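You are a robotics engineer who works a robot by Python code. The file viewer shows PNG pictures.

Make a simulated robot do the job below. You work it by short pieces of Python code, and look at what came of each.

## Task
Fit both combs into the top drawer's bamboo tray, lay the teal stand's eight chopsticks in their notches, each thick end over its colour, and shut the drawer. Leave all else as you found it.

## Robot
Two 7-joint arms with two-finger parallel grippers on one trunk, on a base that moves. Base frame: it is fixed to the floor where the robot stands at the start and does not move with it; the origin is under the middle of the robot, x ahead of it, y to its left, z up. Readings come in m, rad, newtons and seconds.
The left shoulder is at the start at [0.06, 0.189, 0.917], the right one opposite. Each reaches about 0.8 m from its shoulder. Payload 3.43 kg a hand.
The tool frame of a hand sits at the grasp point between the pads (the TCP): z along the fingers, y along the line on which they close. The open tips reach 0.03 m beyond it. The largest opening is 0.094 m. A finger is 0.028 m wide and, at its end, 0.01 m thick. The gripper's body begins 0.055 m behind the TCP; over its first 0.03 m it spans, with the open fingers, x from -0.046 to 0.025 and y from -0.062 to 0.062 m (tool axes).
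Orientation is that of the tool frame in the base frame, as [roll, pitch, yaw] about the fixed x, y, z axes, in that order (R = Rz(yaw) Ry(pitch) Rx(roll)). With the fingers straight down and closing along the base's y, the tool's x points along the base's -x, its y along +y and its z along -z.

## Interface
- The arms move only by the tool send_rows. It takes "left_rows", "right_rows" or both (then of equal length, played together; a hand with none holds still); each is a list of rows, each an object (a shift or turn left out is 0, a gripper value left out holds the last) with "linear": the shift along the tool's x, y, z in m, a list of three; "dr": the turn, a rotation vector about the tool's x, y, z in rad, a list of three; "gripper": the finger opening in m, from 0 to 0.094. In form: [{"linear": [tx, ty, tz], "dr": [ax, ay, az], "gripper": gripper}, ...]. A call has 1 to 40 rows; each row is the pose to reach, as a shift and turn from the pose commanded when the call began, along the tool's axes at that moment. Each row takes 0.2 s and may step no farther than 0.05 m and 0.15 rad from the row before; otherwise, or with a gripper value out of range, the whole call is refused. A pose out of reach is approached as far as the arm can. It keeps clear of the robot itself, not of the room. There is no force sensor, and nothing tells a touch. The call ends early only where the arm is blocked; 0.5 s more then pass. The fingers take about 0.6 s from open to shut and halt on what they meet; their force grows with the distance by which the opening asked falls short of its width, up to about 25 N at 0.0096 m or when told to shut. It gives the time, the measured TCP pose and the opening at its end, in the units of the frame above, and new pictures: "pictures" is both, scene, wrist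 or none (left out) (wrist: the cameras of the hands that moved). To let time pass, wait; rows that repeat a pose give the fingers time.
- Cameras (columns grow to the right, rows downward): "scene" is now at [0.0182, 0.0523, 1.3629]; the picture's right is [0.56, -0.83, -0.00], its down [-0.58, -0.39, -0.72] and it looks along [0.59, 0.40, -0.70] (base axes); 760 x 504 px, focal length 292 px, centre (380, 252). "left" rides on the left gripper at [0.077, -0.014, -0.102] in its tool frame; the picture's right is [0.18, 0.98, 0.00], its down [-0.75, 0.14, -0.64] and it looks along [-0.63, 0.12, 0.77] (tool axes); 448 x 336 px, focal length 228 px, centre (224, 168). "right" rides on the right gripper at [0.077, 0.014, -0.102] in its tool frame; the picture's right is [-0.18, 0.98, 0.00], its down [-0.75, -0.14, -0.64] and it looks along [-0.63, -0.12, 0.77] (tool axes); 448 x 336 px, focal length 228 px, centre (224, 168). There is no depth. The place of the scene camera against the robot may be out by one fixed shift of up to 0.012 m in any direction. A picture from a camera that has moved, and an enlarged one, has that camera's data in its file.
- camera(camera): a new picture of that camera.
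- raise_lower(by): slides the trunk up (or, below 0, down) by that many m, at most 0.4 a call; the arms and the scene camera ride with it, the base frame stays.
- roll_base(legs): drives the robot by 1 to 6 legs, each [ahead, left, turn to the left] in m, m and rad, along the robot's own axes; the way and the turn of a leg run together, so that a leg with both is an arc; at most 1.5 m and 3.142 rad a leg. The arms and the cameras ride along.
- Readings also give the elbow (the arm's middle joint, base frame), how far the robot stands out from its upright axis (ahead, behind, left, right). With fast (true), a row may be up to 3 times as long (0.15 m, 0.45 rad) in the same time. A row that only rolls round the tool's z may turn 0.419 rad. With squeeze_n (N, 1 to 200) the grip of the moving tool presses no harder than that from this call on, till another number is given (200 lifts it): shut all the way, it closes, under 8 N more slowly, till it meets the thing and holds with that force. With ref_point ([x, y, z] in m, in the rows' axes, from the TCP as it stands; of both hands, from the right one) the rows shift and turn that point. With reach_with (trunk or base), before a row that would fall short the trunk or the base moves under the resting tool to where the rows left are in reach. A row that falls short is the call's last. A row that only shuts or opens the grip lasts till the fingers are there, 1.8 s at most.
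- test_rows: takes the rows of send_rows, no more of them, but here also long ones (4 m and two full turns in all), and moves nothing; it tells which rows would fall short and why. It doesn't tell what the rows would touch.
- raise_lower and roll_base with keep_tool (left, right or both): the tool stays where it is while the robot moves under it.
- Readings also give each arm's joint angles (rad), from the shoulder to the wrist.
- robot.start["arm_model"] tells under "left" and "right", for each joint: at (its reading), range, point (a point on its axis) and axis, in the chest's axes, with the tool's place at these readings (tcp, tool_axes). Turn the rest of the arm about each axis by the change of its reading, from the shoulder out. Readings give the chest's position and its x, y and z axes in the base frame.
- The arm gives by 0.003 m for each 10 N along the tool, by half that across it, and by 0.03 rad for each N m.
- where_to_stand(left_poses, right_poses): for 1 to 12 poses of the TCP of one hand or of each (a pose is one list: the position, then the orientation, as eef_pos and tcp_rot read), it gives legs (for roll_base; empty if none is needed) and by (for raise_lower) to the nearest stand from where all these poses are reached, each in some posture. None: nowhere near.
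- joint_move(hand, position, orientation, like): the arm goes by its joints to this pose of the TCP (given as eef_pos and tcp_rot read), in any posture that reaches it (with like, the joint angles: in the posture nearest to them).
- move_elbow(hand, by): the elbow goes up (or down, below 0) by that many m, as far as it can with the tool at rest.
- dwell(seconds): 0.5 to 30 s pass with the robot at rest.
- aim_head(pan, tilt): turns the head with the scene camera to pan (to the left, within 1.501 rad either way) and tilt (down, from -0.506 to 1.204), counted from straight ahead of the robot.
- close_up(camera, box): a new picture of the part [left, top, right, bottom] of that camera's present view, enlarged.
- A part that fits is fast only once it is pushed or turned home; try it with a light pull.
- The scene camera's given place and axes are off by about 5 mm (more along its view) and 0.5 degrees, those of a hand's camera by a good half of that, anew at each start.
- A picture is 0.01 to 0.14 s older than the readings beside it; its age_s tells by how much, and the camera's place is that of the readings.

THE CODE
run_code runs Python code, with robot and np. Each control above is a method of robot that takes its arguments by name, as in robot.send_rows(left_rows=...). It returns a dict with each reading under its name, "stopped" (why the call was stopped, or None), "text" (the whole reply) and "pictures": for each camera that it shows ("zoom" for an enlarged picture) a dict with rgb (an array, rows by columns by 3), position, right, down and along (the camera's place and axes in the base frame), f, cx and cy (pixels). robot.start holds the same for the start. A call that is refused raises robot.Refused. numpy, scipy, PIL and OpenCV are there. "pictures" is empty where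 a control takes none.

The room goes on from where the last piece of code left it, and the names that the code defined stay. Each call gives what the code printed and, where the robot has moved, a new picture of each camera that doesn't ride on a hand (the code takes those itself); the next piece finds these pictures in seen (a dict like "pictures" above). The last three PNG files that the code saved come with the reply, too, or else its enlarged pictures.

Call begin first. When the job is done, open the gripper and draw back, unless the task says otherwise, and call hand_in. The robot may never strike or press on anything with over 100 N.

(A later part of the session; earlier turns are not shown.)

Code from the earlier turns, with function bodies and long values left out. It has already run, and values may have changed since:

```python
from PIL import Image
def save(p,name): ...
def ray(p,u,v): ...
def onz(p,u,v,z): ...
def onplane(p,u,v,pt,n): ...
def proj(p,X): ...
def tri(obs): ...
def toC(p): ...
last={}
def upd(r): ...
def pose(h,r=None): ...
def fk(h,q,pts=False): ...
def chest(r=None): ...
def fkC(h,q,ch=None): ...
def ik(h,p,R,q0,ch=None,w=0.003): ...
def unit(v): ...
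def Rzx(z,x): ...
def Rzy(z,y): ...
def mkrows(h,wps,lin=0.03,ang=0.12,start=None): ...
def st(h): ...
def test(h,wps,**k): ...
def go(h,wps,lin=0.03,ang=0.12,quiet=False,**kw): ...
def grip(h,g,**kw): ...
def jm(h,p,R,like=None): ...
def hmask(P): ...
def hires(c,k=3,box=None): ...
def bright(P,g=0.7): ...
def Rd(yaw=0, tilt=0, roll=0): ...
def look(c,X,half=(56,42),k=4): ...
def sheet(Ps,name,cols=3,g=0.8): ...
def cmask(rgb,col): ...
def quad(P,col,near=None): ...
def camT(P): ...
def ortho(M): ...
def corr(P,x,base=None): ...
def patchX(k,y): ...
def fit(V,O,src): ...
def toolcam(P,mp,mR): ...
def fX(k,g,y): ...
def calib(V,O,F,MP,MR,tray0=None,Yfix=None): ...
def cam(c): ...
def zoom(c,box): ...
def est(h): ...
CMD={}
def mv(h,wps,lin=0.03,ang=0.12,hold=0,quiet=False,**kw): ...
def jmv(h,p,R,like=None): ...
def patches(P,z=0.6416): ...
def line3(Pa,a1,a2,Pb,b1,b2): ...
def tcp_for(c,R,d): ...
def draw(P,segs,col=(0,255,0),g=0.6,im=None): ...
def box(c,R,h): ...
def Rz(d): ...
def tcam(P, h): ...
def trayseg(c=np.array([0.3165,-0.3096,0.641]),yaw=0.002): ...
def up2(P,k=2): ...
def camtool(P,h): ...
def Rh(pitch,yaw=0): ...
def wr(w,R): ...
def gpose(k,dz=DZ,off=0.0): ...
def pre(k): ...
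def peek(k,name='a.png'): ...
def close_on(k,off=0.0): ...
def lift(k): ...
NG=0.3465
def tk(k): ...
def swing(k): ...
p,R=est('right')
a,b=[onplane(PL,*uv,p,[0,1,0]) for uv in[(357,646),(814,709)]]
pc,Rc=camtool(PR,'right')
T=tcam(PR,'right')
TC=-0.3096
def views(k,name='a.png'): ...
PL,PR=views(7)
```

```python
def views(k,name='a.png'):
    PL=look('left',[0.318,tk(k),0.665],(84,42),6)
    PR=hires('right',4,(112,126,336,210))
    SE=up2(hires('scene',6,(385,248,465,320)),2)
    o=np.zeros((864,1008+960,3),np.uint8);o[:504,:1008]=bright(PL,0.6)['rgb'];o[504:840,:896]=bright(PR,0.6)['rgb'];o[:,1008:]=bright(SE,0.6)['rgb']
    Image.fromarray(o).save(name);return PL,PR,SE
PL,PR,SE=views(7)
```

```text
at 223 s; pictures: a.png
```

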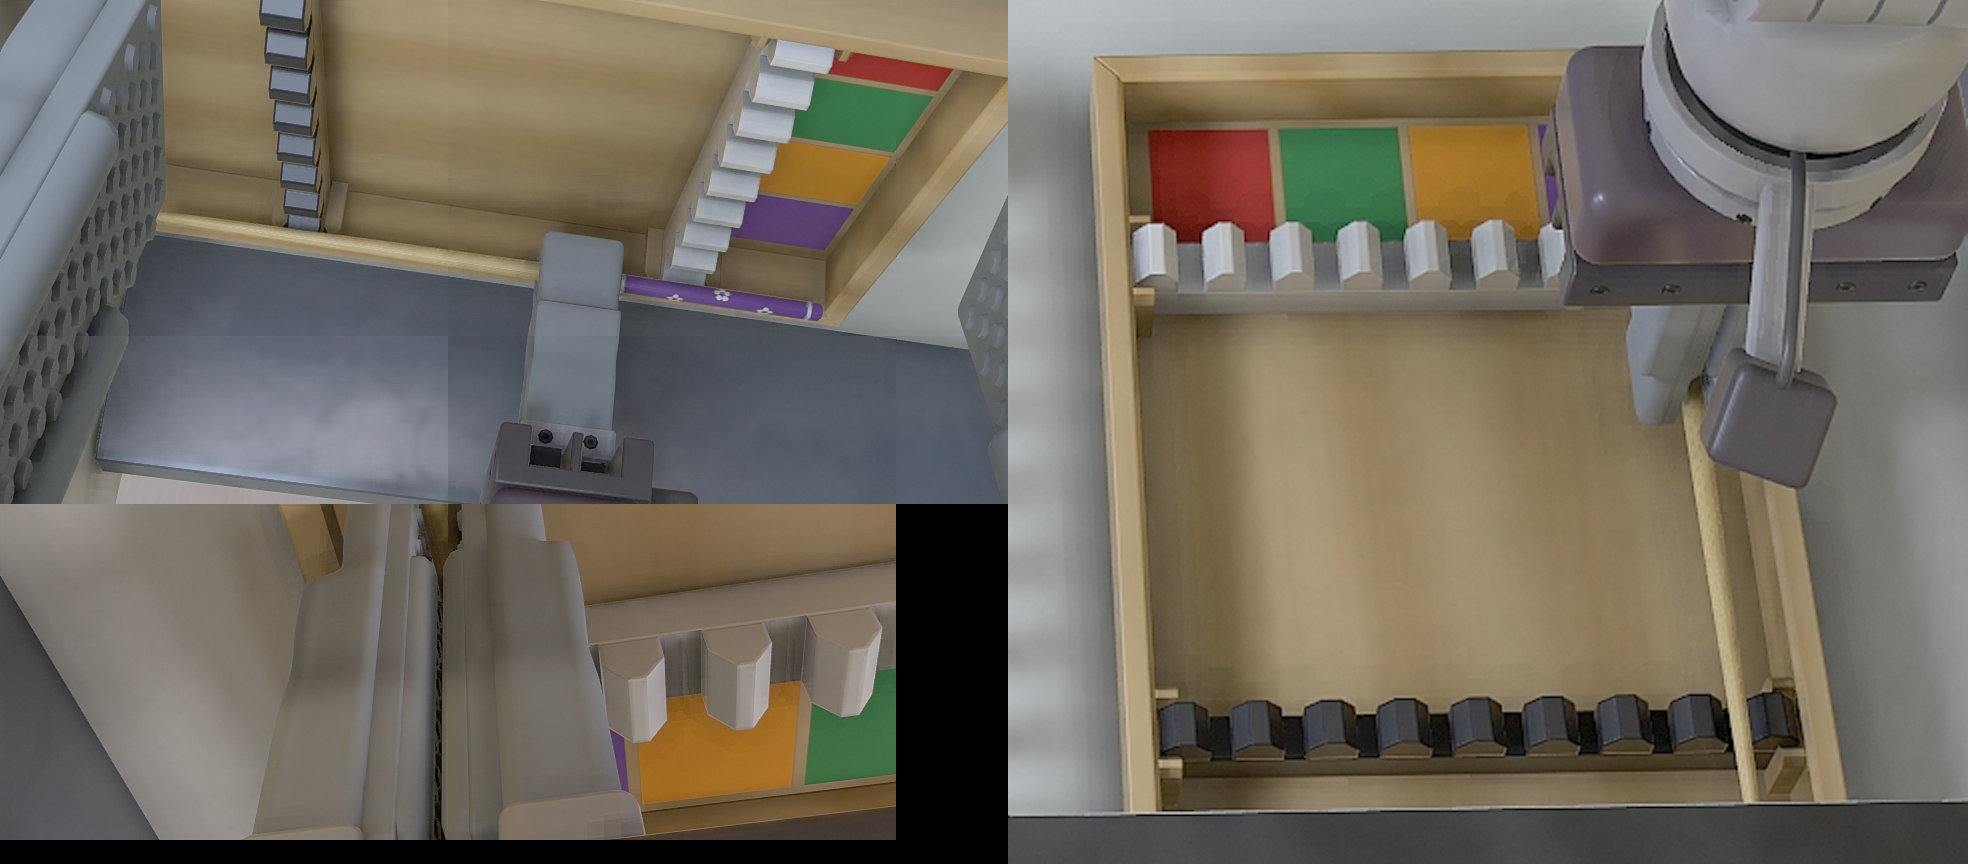

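```python
mv('right',[([NG-0.0005,tk(7)-0.0008,0.690],Rd(0,0)),([NG-0.0005,tk(7)-0.0008,0.680],Rd(0,0))],lin=0.004,hold=1)
PL,PR,SE=views(7)
```

```text
right at [ 0.3475 -0.3759  0.6802] err mm [1.5 1.  0.2] mrad [-3.  1.  2.] g 0.0055 q [0.052, 1.045, 0.517, 1.26, -0.014, 0.319, -0.054]
at 224 s; pictures: scene, a.png
```

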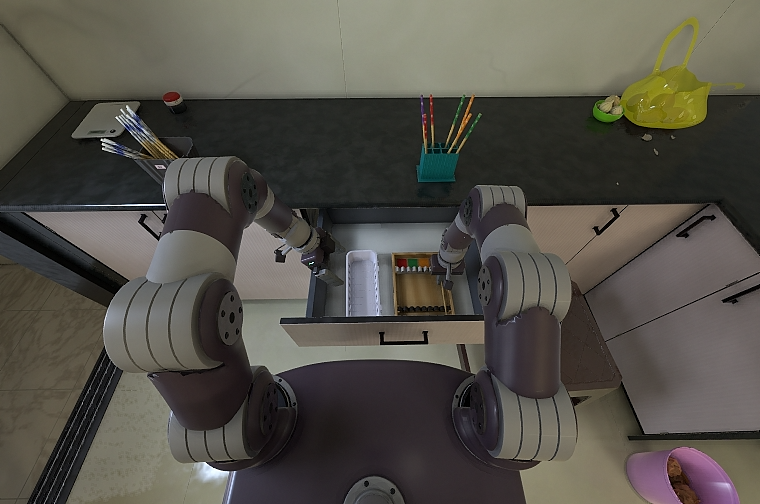

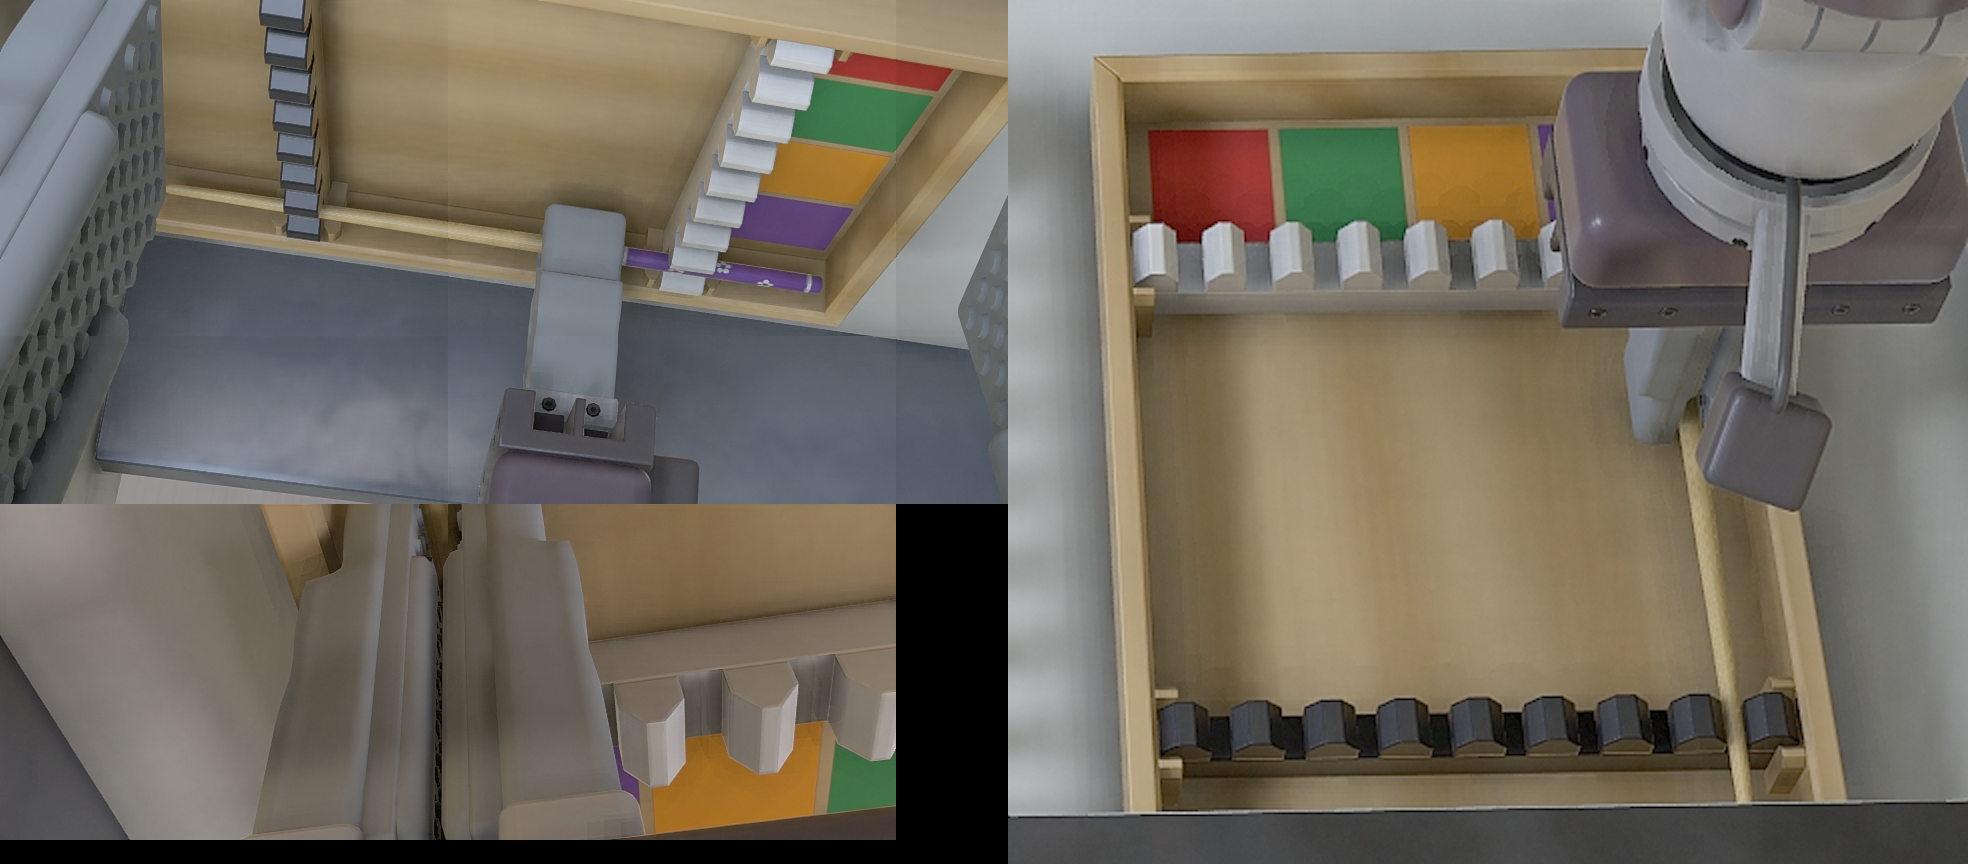

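```python
def release(k,g=0.011):
    p,R=CMD['right']
    grip('right',g)
    P1=look('left',[0.318,tk(k),0.665],(84,42),6)
    mv('right',[(p+[0,0,0.02],R)],lin=0.006,quiet=True)
    mv('right',[([NG,-0.35,0.80],Rd(0,0)),([NG,-0.35,0.895],Rd(0,0),0.016)],lin=0.03)
    P2=look('left',[0.318,tk(k),0.665],(84,42),6)
    SE=up2(hires('scene',6,(385,248,465,320)),2)
    o=np.zeros((1008,1008+960,3),np.uint8);o[:504,:1008]=bright(P1,0.6)['rgb'];o[504:,:1008]=bright(P2,0.6)['rgb'];o[:864,1008:]=bright(SE,0.6)['rgb']
    Image.fromarray(o).save('b.png')
p,R=CMD['right'];mv('right',[(p+[0,0,-0.001],R)])
release(7)
```

```text
right at [ 0.3468 -0.3758  0.6795] err mm [0.8 1.1 0.5] mrad [-4.  1.  2.] g 0.0055 q [0.052, 1.047, 0.517, 1.258, -0.014, 0.318, -0.054]
right grip 0.0112 None
right at [ 0.3468 -0.3488  0.8953] err mm [0.3 1.2 0.3] mrad [ 3. -4.  3.] g 0.0163 q [-0.009, 0.487, 0.426, 1.58, 0.005, 0.646, -0.009]
at 228 s; pictures: scene, b.png
```

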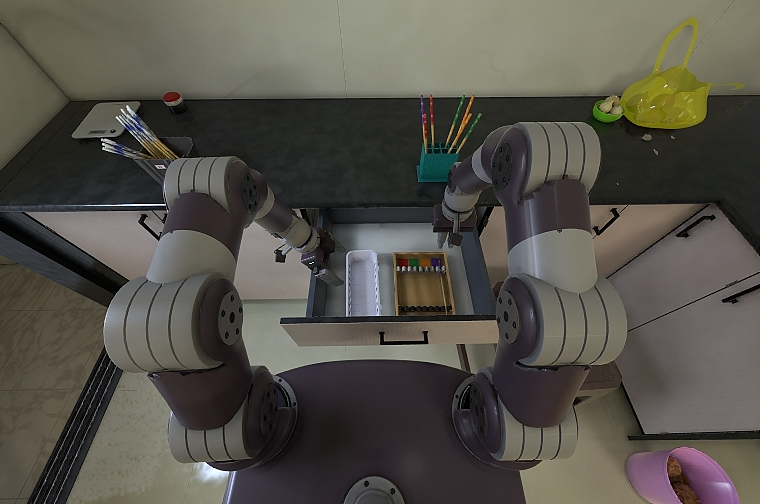

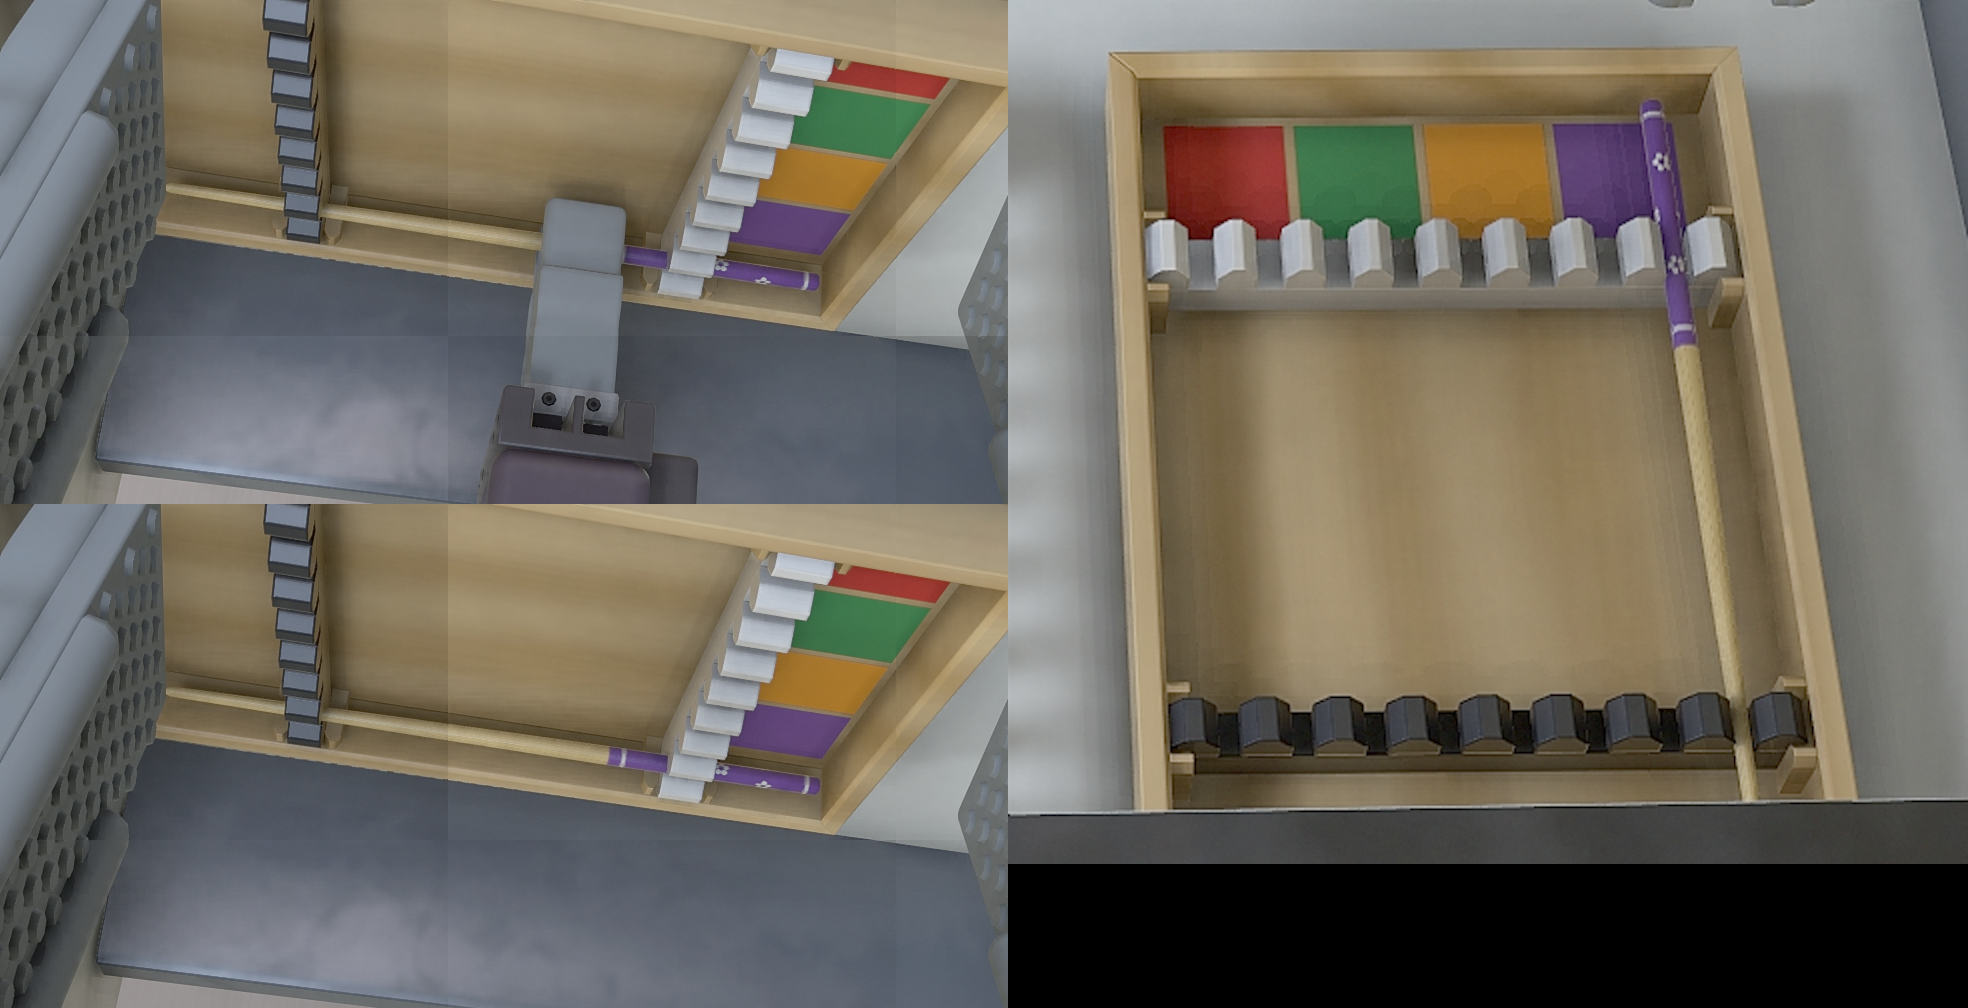

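```python
mv('right',[([0.27,-0.31,0.87],Rd(0,0),0.094)],lin=0.03,hold=2)
PT=hires('right',4,(112,0,336,190));save(bright(PT,0.7),'a.png')
o=patches(PT);print(len(o))
for k,u in o.items(): print(k,onz(PT,*u,0.6412))
```

```text
right at [ 0.2706 -0.3083  0.8715] err mm [0.6 1.7 1.5] mrad [ 1. -3.  2.] g 0.094 q [-0.129, 0.325, 0.56, 1.831, 0.002, 0.421, 0.113]
0
at 229 s; pictures: scene, a.png
```

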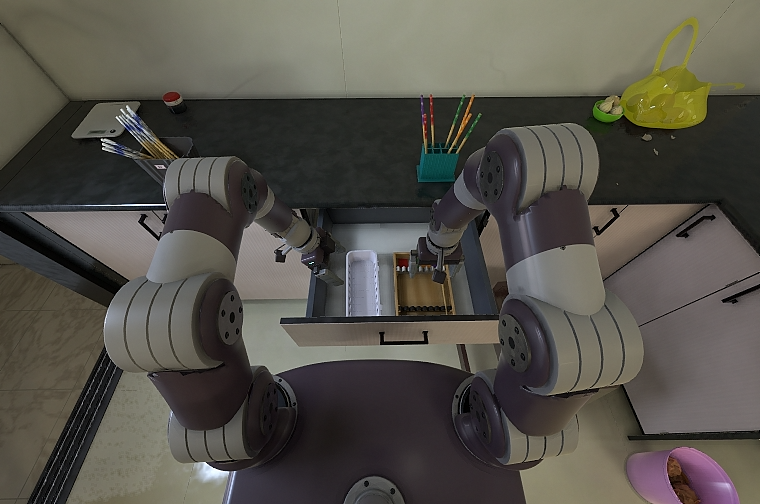

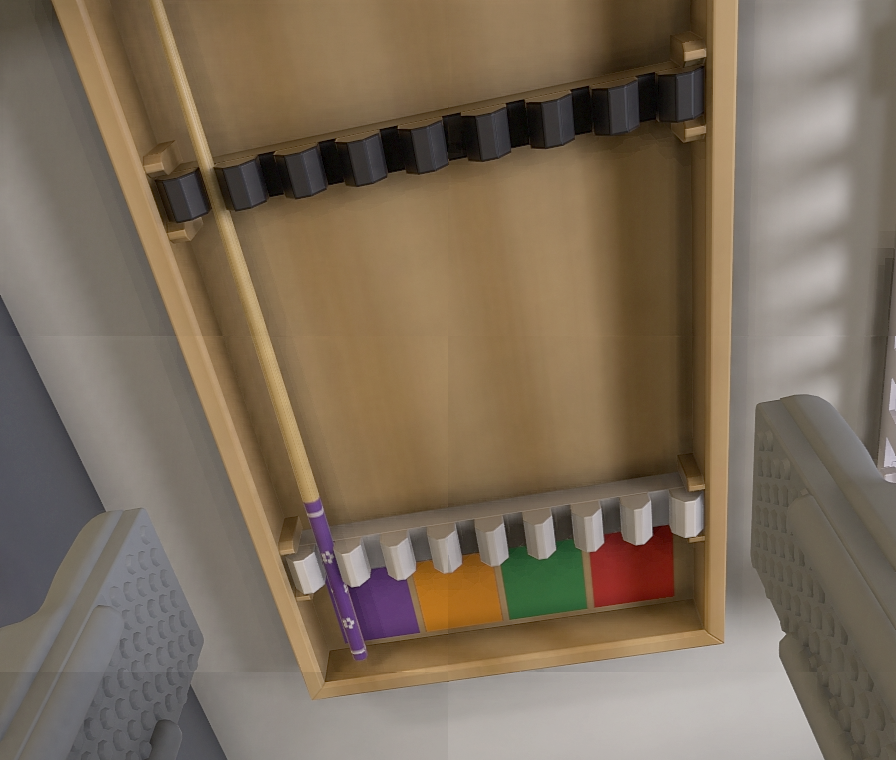

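```python
bk=np.array([onz(PT,*uv,0.6655) for uv in[(183,197),(243,186),(304,173),(364,161),(427,148),(489,135),(553,122),(618,109),(683,96)]])
gy=np.array([onz(PT,*uv,0.6655) for uv in[(307,575),(354,568),(401,560),(447,553),(495,545),(542,539),(590,531),(638,523),(686,515)]])
print(bk[:,:2].T,gy[:,:2].T,bk.mean(0),gy.mean(0))
print('stick',[onz(PT,*uv,z) for uv,z in[((361,657),0.658),((312,503),0.658),((207,167),0.657),((157,2),0.657)]])
print('rim',[onz(PT,*uv,0.666) for uv in[(313,698),(724,642),(62,2),(737,2)]],camtool(PT,'right')[0])
DZ=0.0255
def toStand():
    W=[([NG,-0.35,0.895],Rd(0,0),0.016)]+[(wr([n,-0.35,z],Rh(a,-0.5)),Rh(a,-0.5)) for a,n,z in((60,0.31,1.10),(30,0.29,1.08),(0,0.285,1.03))]
    return mv('right',W,lin=0.04,ang=0.14)
toStand();P=pre('Forange')
```

```text
[[ 0.2467  0.247   0.247   0.2471  0.2471  0.2471  0.2471  0.2473  0.2474]
 [-0.3861 -0.3674 -0.3484 -0.3301 -0.3111 -0.2927 -0.274  -0.2554 -0.237 ]] [[ 0.3858  0.386   0.3857  0.3858  0.3856  0.3862  0.386   0.3857  0.3855]
 [-0.3872 -0.368  -0.3489 -0.3304 -0.3114 -0.2931 -0.2745 -0.2561 -0.238 ]] [ 0.2471 -0.3113  0.6655] [ 0.3858 -0.3119  0.6655]
stick [array([ 0.4366, -0.3781,  0.658 ]), array([ 0.3588, -0.3784,  0.658 ]), array([ 0.2415, -0.3785,  0.657 ]), array([ 0.2003, -0.378 ,  0.657 ])]
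rim [array([ 0.4494, -0.4026,  0.666 ]), array([ 0.4504, -0.223 ,  0.666 ]), array([ 0.1956, -0.4006,  0.666 ]), array([ 0.228 , -0.2225,  0.666 ])] [ 0.2708 -0.3089  0.8716]
right at [ 0.491  -0.3534  1.0309] err mm [ 1.  -1.6  0.9] mrad [ 2. -0.  0.] g 0.016 q [-0.002, 0.351, 0.81, 1.58, -0.002, -1.171, 0.002]
right at [ 0.5654 -0.3898  0.9906] err mm [ 3.  -0.1 -0.5] mrad [-5.  3.  2.] g 0.016 q [0.072, 0.768, 0.717, 1.161, -0.059, -1.246, 0.204]
at 234 s; pictures: scene, a.png
```

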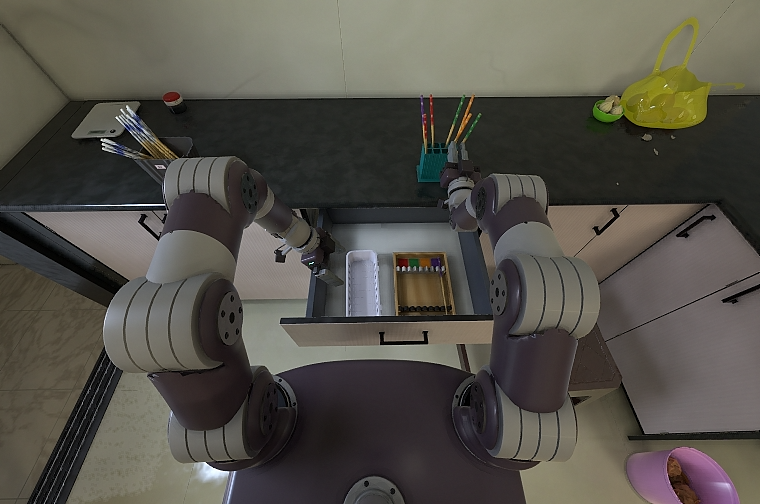

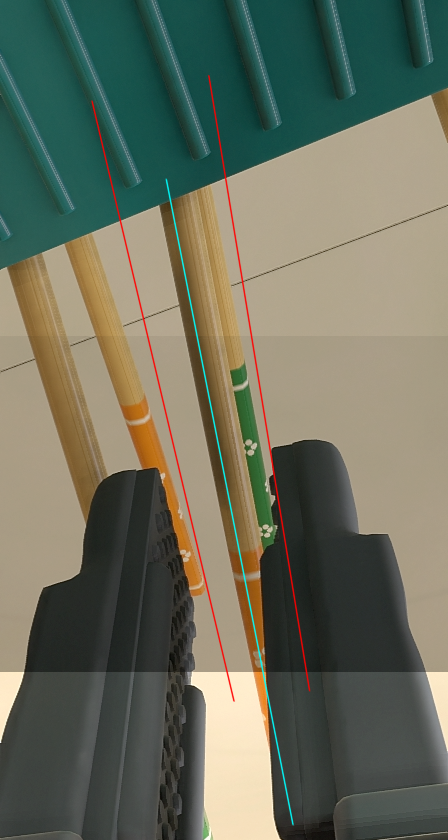

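```python
TC=-0.3117
close_on('Forange',0.0006)
if 0.003<last['right_gripper_width']<0.009:
    lift('Forange');swing(4)
    PL=look('left',[0.318,tk(4),0.70],(100,42),6);save(bright(PL,0.6),'b.png')
```

```text
right at [ 0.5873 -0.3902  0.9954] err mm [ 0.8 -0.4  0.1] mrad [-4.  2.  3.] g 0.016 q [0.068, 0.827, 0.66, 1.087, -0.058, -1.173, 0.208]
right grip 0.0053 None
right at [ 0.5027 -0.409   1.1193] err mm [-0.9 -0.9 -0.3] mrad [-3.  0. -0.] g 0.0053 q [0.134, 0.255, 0.764, 1.543, -0.124, -1.164, 0.246]
right at [ 0.3454 -0.3502  0.8959] err mm [-1.1 -0.2  0.9] mrad [-1.  1.  2.] g 0.0053 q [-0.009, 0.487, 0.421, 1.588, -0.003, 0.646, 0.007]
right at [ 0.3469 -0.3201  0.7254] err mm [0.4 1.1 0.4] mrad [-3.  1.  1.] g 0.0053 q [-0.082, 0.902, 0.524, 1.354, -0.009, 0.361, 0.075]
at 249 s; pictures: scene, a.png, b.png
```

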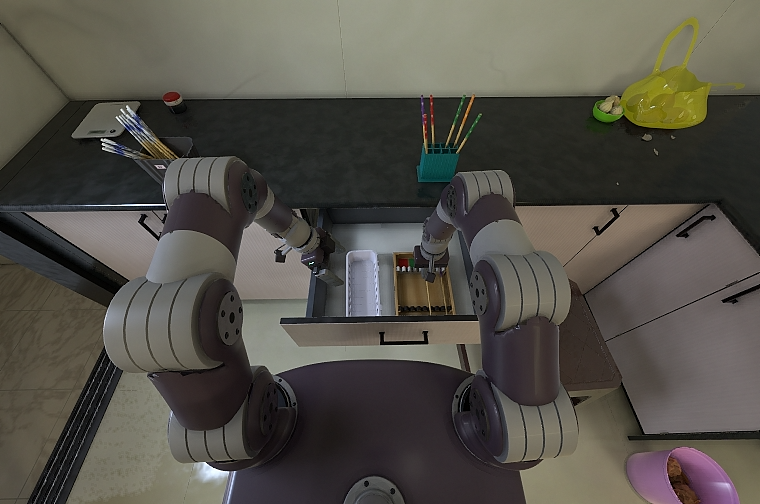

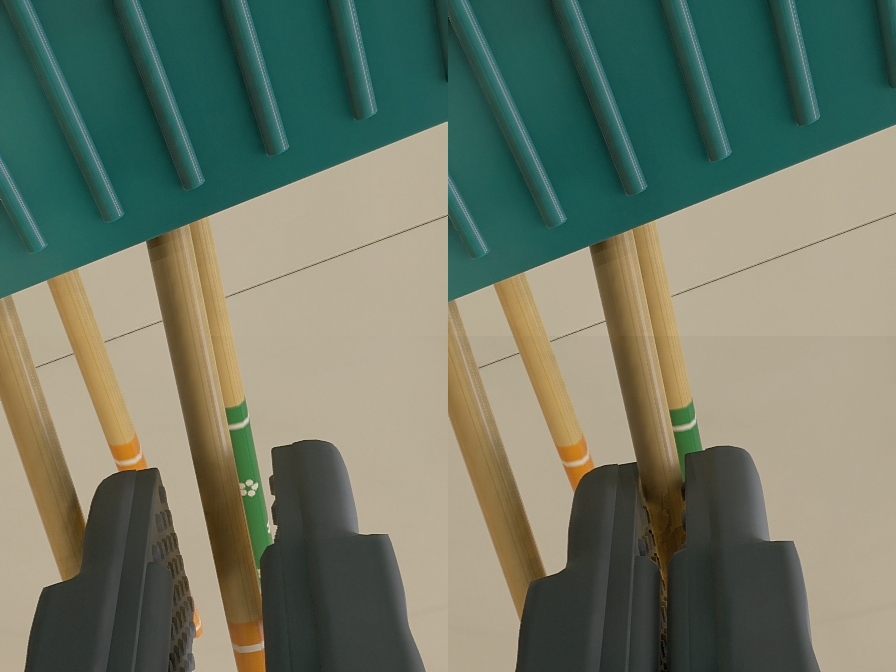

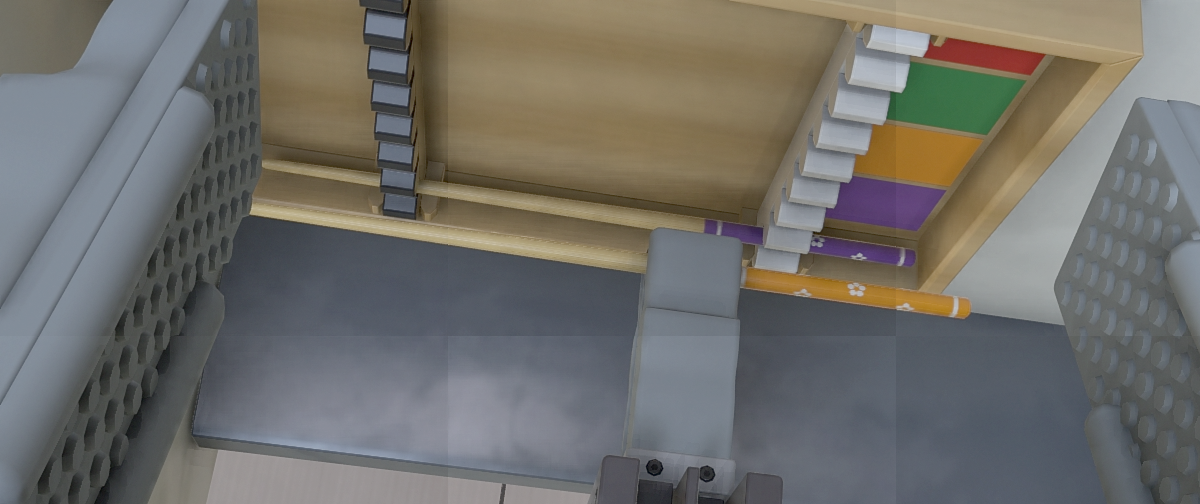

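```python
def inhand(PL,thick,thin):
    p,R=est('right');a,b=[onplane(PL,*uv,p,[0,1,0]) for uv in(thick,thin)]
    A,B=R.T@(a-p),R.T@(b-p);print('thick',a,A,'thin',b,B);return A,B
A,B=inhand(PL,(969,309),(260,209))
mv('right',[([NG,tk(4),0.696],Rd(0,0))],lin=0.008,hold=2)
PL,PR,SE=views(4)
```

```text
thick [ 0.4401 -0.3201  0.7018] [-0.0932 -0.0001  0.0235] thin [ 0.2142 -0.3201  0.7016] [0.1326 0.0003 0.0239]
right at [ 0.3467 -0.3208  0.6976] err mm [0.2 0.4 1.6] mrad [-3.  1.  2.] g 0.0053 q [-0.079, 0.986, 0.527, 1.295, -0.009, 0.333, 0.075]
at 250 s; pictures: scene, a.png
```

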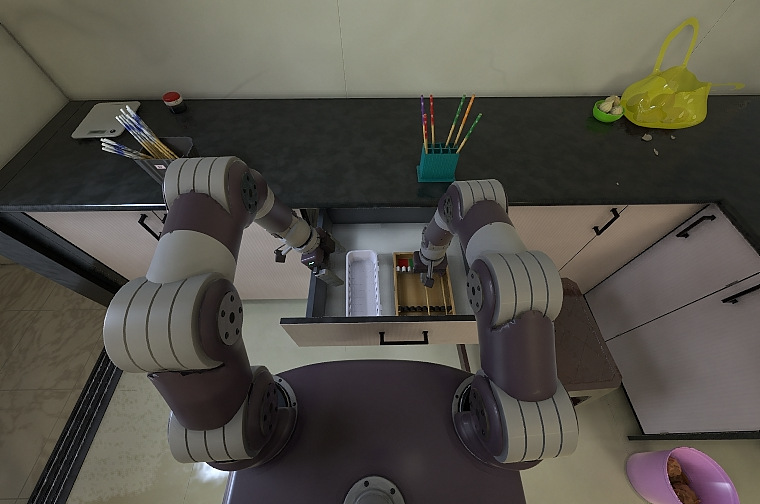

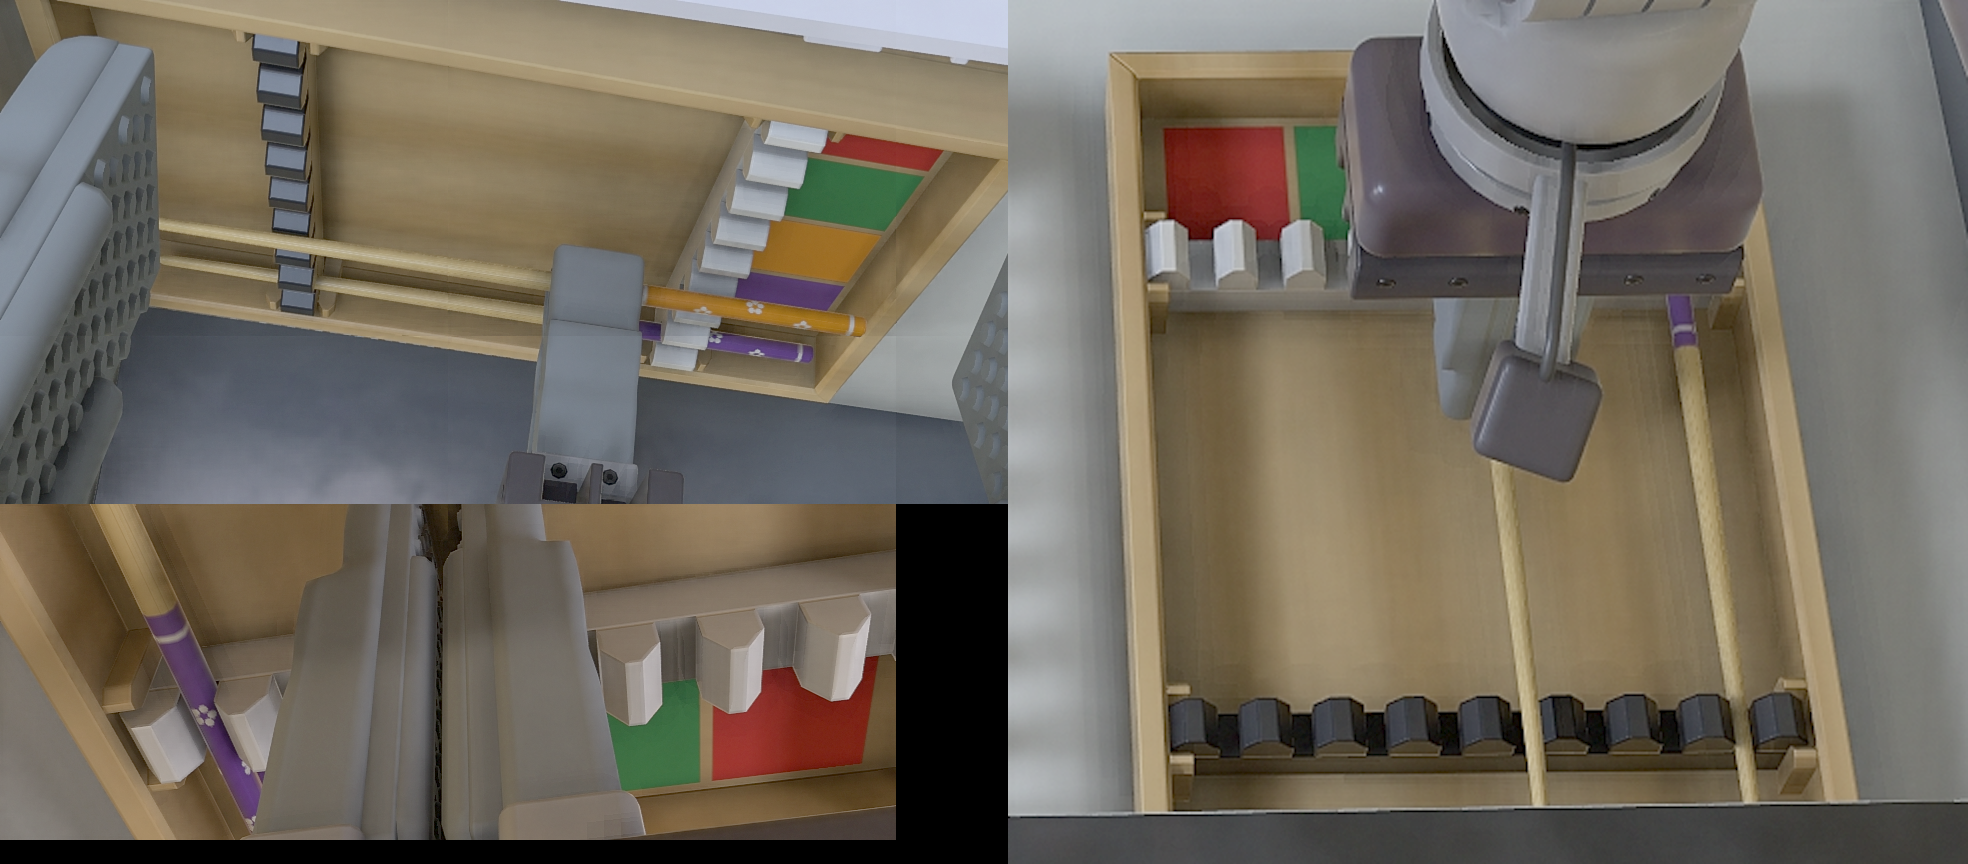

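```python
def toothoff(PR,uvs):
    # lateral offset (m) of the nearest notch from the stick, from far top ends of grey teeth (composite pixel coords)
    pc,Rc=camtool(PR,'right');ts=(pc+Rc@[0,-0.0004,0.024])[1]
    e=[((onplane(PR,u,v-504,[0.394,0,0],[1,0,0])[1]-ts)%0.019)-0.0095 for u,v in uvs];print('notch minus stick',np.round(np.array(e)*1000,1));return np.mean(e)
def seat(k,dn=0,dt=0,z=0.685):
    p,R=CMD['right'];p=p+[dn,dt,0]
    mv('right',[(p,R),([p[0],p[1],z],R)],lin=0.004,hold=2)
    return views(k)
e=toothoff(PR,[(638,724),(739,712),(842,700)])
PL,PR,SE=seat(4,-0.003,e*0.5,0.6845)
```

```text
notch minus stick [-0.9 -1.2 -1.6]
right at [ 0.3445 -0.3215  0.6853] err mm [1.  0.3 0.8] mrad [-4.  1.  0.] g 0.0053 q [-0.077, 1.019, 0.531, 1.276, -0.009, 0.316, 0.073]
at 251 s; pictures: scene, a.png
```

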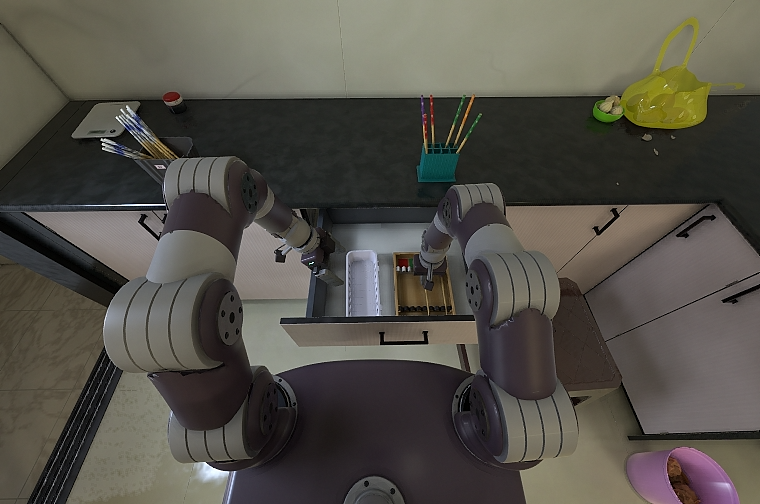

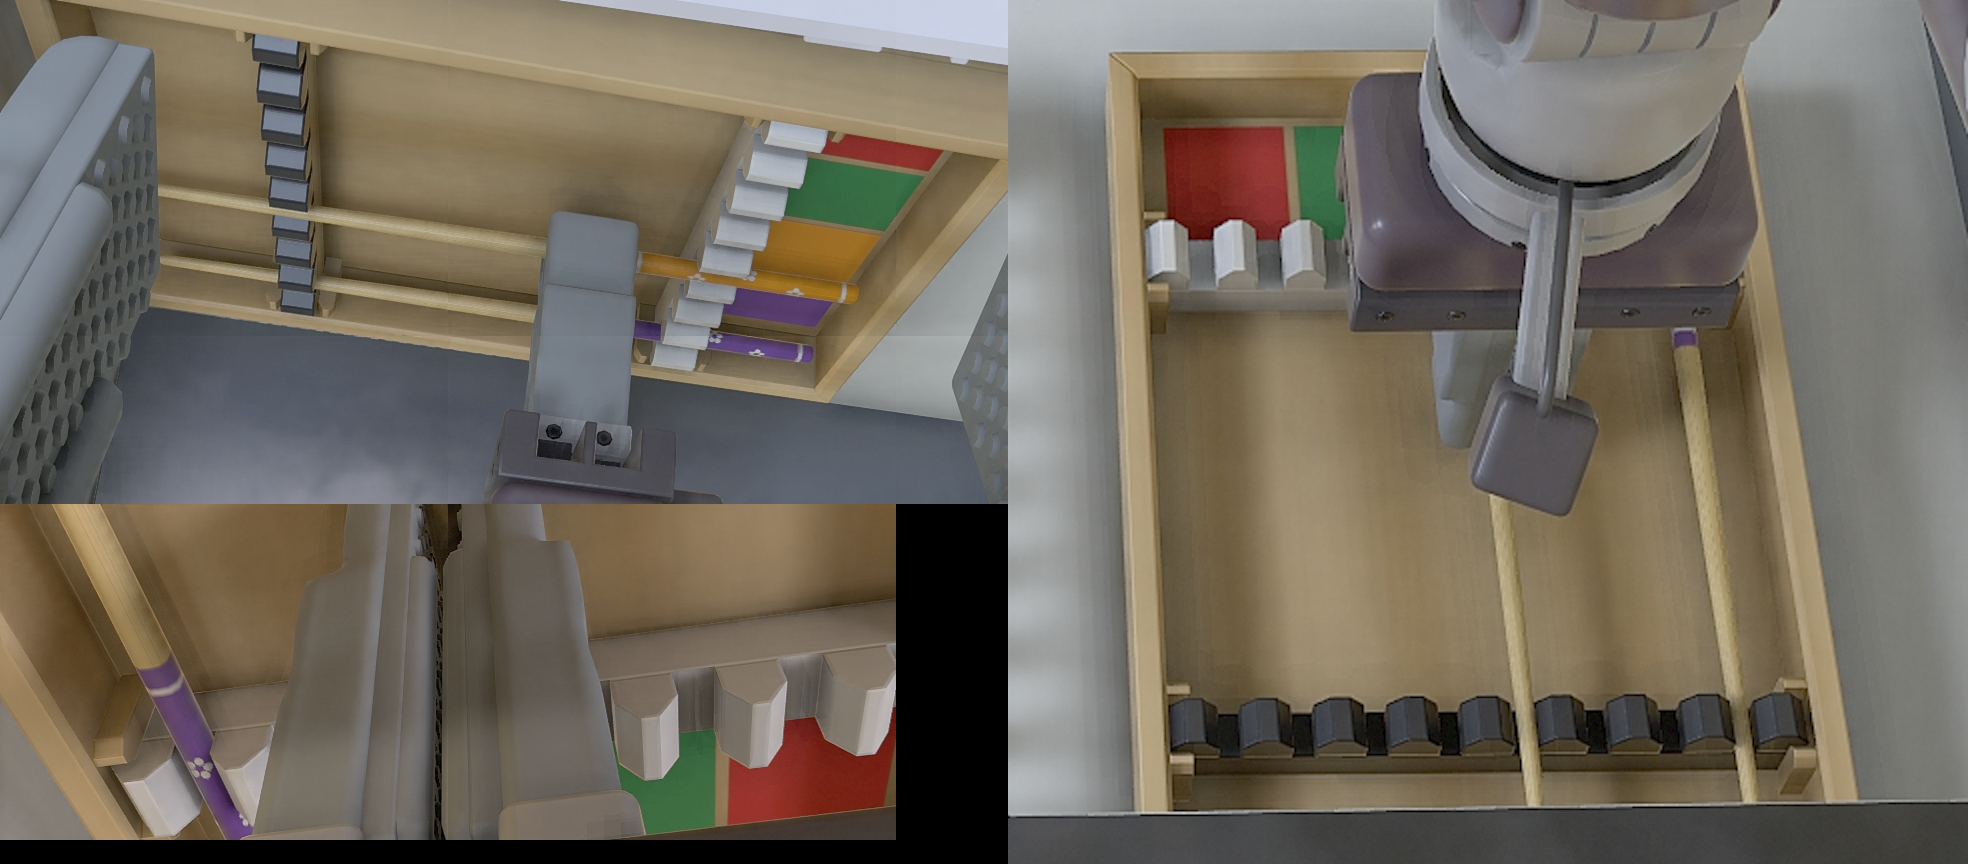

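```python
release(4,0.009)
toStand();P=pre('Fgreen')
```

```text
right grip 0.0088 None
right at [ 0.3486 -0.3511  0.8937] err mm [ 2.1 -1.1 -1.3] mrad [-2. -2.  2.] g 0.0156 q [-0.005, 0.496, 0.429, 1.564, -0.002, 0.649, -0.007]
right at [ 0.4909 -0.3507  1.0306] err mm [0.9 1.1 0.6] mrad [-2. -2.  1.] g 0.0156 q [-0.009, 0.351, 0.812, 1.578, 0.005, -1.173, -0.003]
right at [ 0.5615 -0.4156  0.9896] err mm [-0.8 -0.9 -1.5] mrad [-1. -3. -3.] g 0.0156 q [0.129, 0.771, 0.721, 1.159, -0.112, -1.257, 0.232]
at 260 s; pictures: scene, b.png, a.png
```

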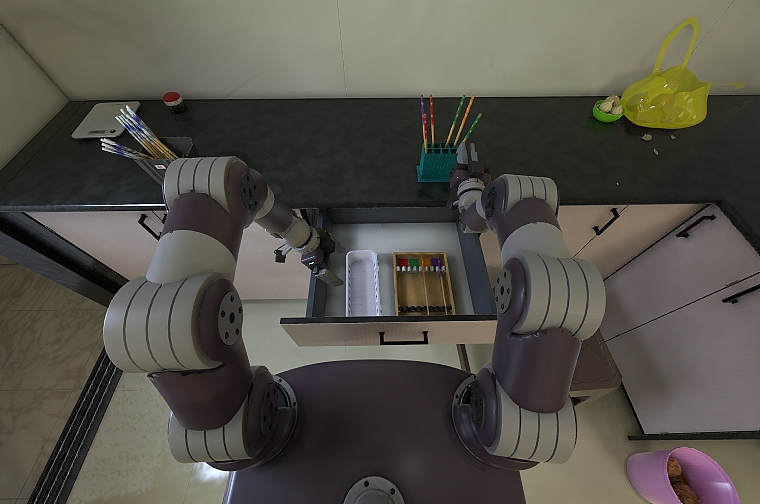

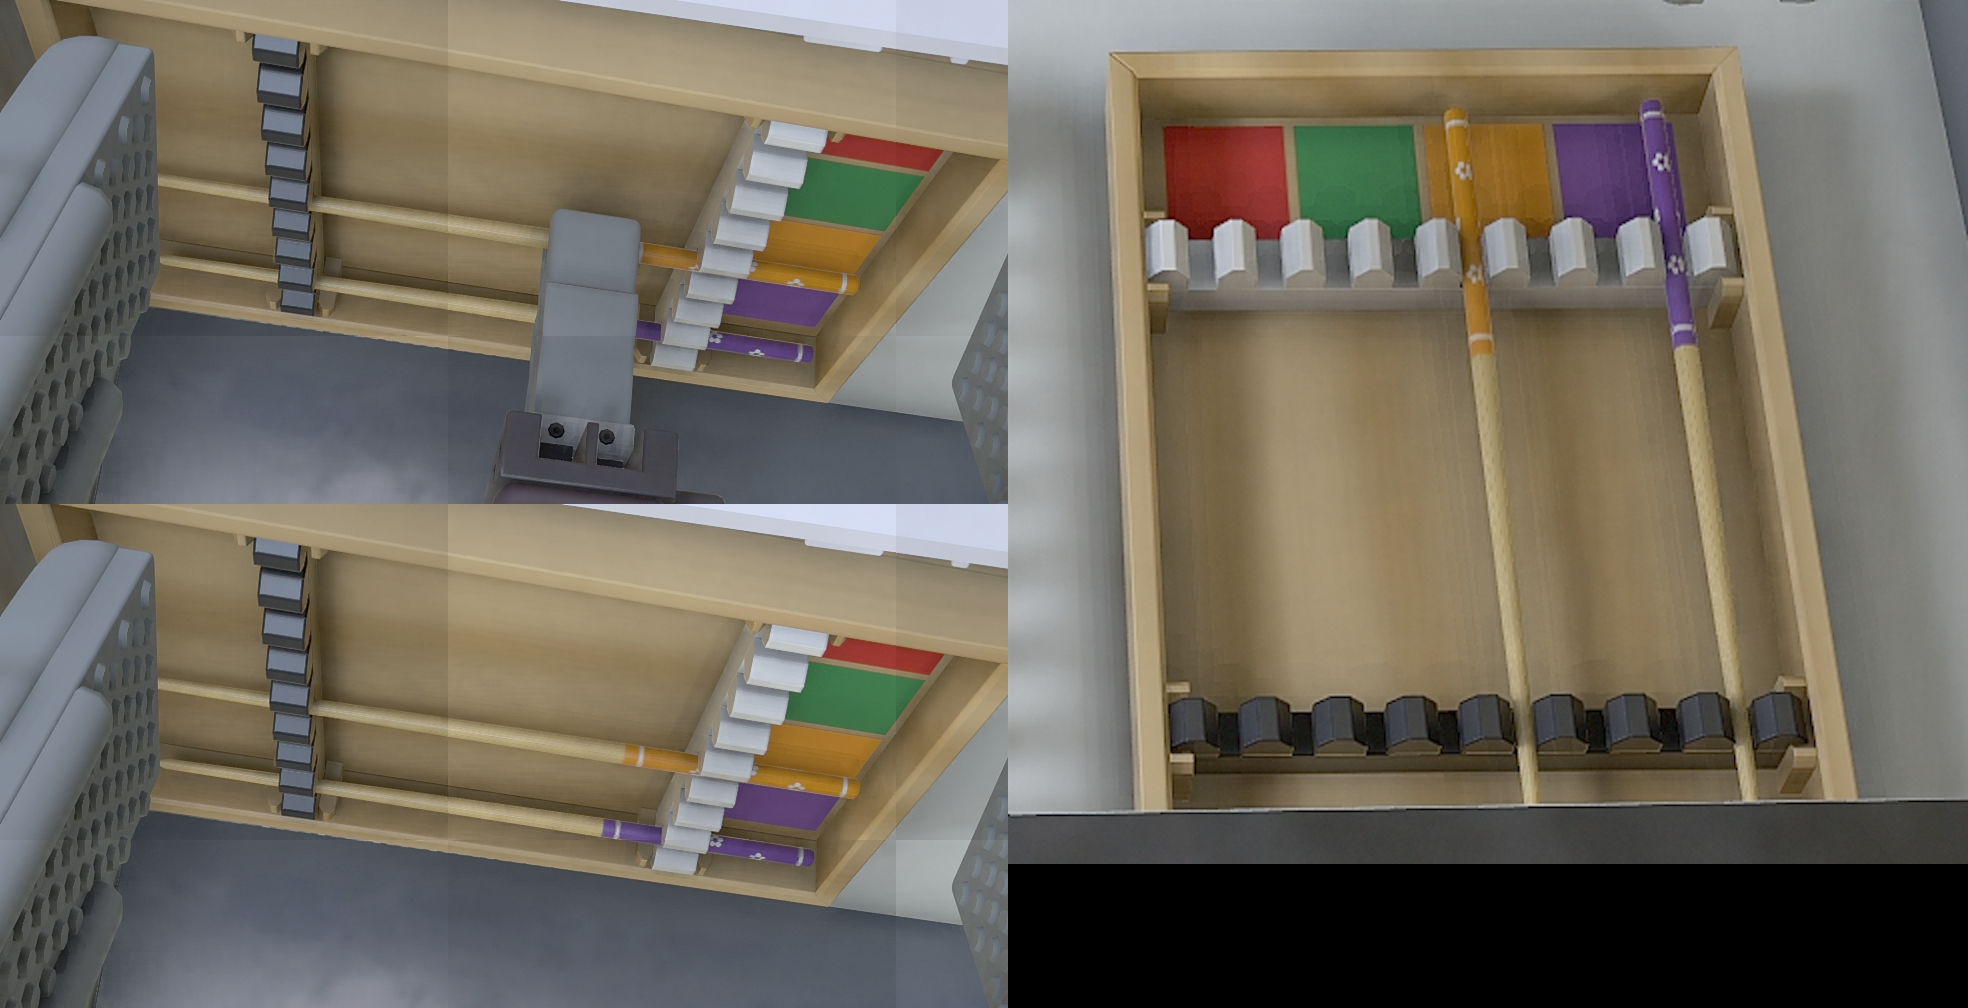

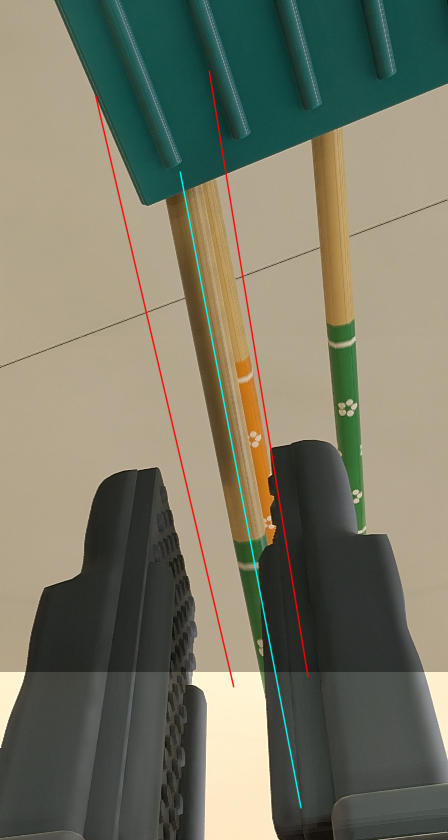

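```python
NG=0.3445
def fetch(name,k,off):
    close_on(name,off)
    if not 0.003<last['right_gripper_width']<0.009: print('bad grip');return None
    lift(name);swing(k)
    mv('right',[([NG,tk(k),0.699],Rd(0,0))],lin=0.008,hold=2)
    return views(k,'b.png')
PL,PR,SE=fetch('Fgreen',3,0.0008)
```

```text
right at [ 0.5864 -0.4146  0.9949] err mm [-0.1  0.  -0.4] mrad [-1. -1. -2.] g 0.0156 q [0.119, 0.836, 0.658, 1.079, -0.105, -1.175, 0.236]
right grip 0.0053 None
right at [ 0.5035 -0.4328  1.1191] err mm [-0.1  0.  -0.5] mrad [-2.  3. -3.] g 0.0053 q [0.197, 0.272, 0.756, 1.524, -0.188, -1.159, 0.284]
right at [ 0.3463 -0.3492  0.8949] err mm [-0.2  0.8 -0.1] mrad [-3.  0. -0.] g 0.0053 q [-0.01, 0.468, 0.466, 1.552, -0.005, 0.654, 0.012]
right at [ 0.3448 -0.3025  0.7228] err mm [ 0.3 -0.3 -2.2] mrad [ 2. -3.  2.] g 0.0053 q [-0.12, 0.887, 0.571, 1.321, 0.003, 0.36, 0.103]
right at [ 0.3446 -0.3026  0.6986] err mm [ 0.1 -0.4 -0.4] mrad [ 3. -2.  2.] g 0.0053 q [-0.122, 0.962, 0.571, 1.269, 0.005, 0.337, 0.105]
at 275 s; pictures: scene, a.png, b.png
```

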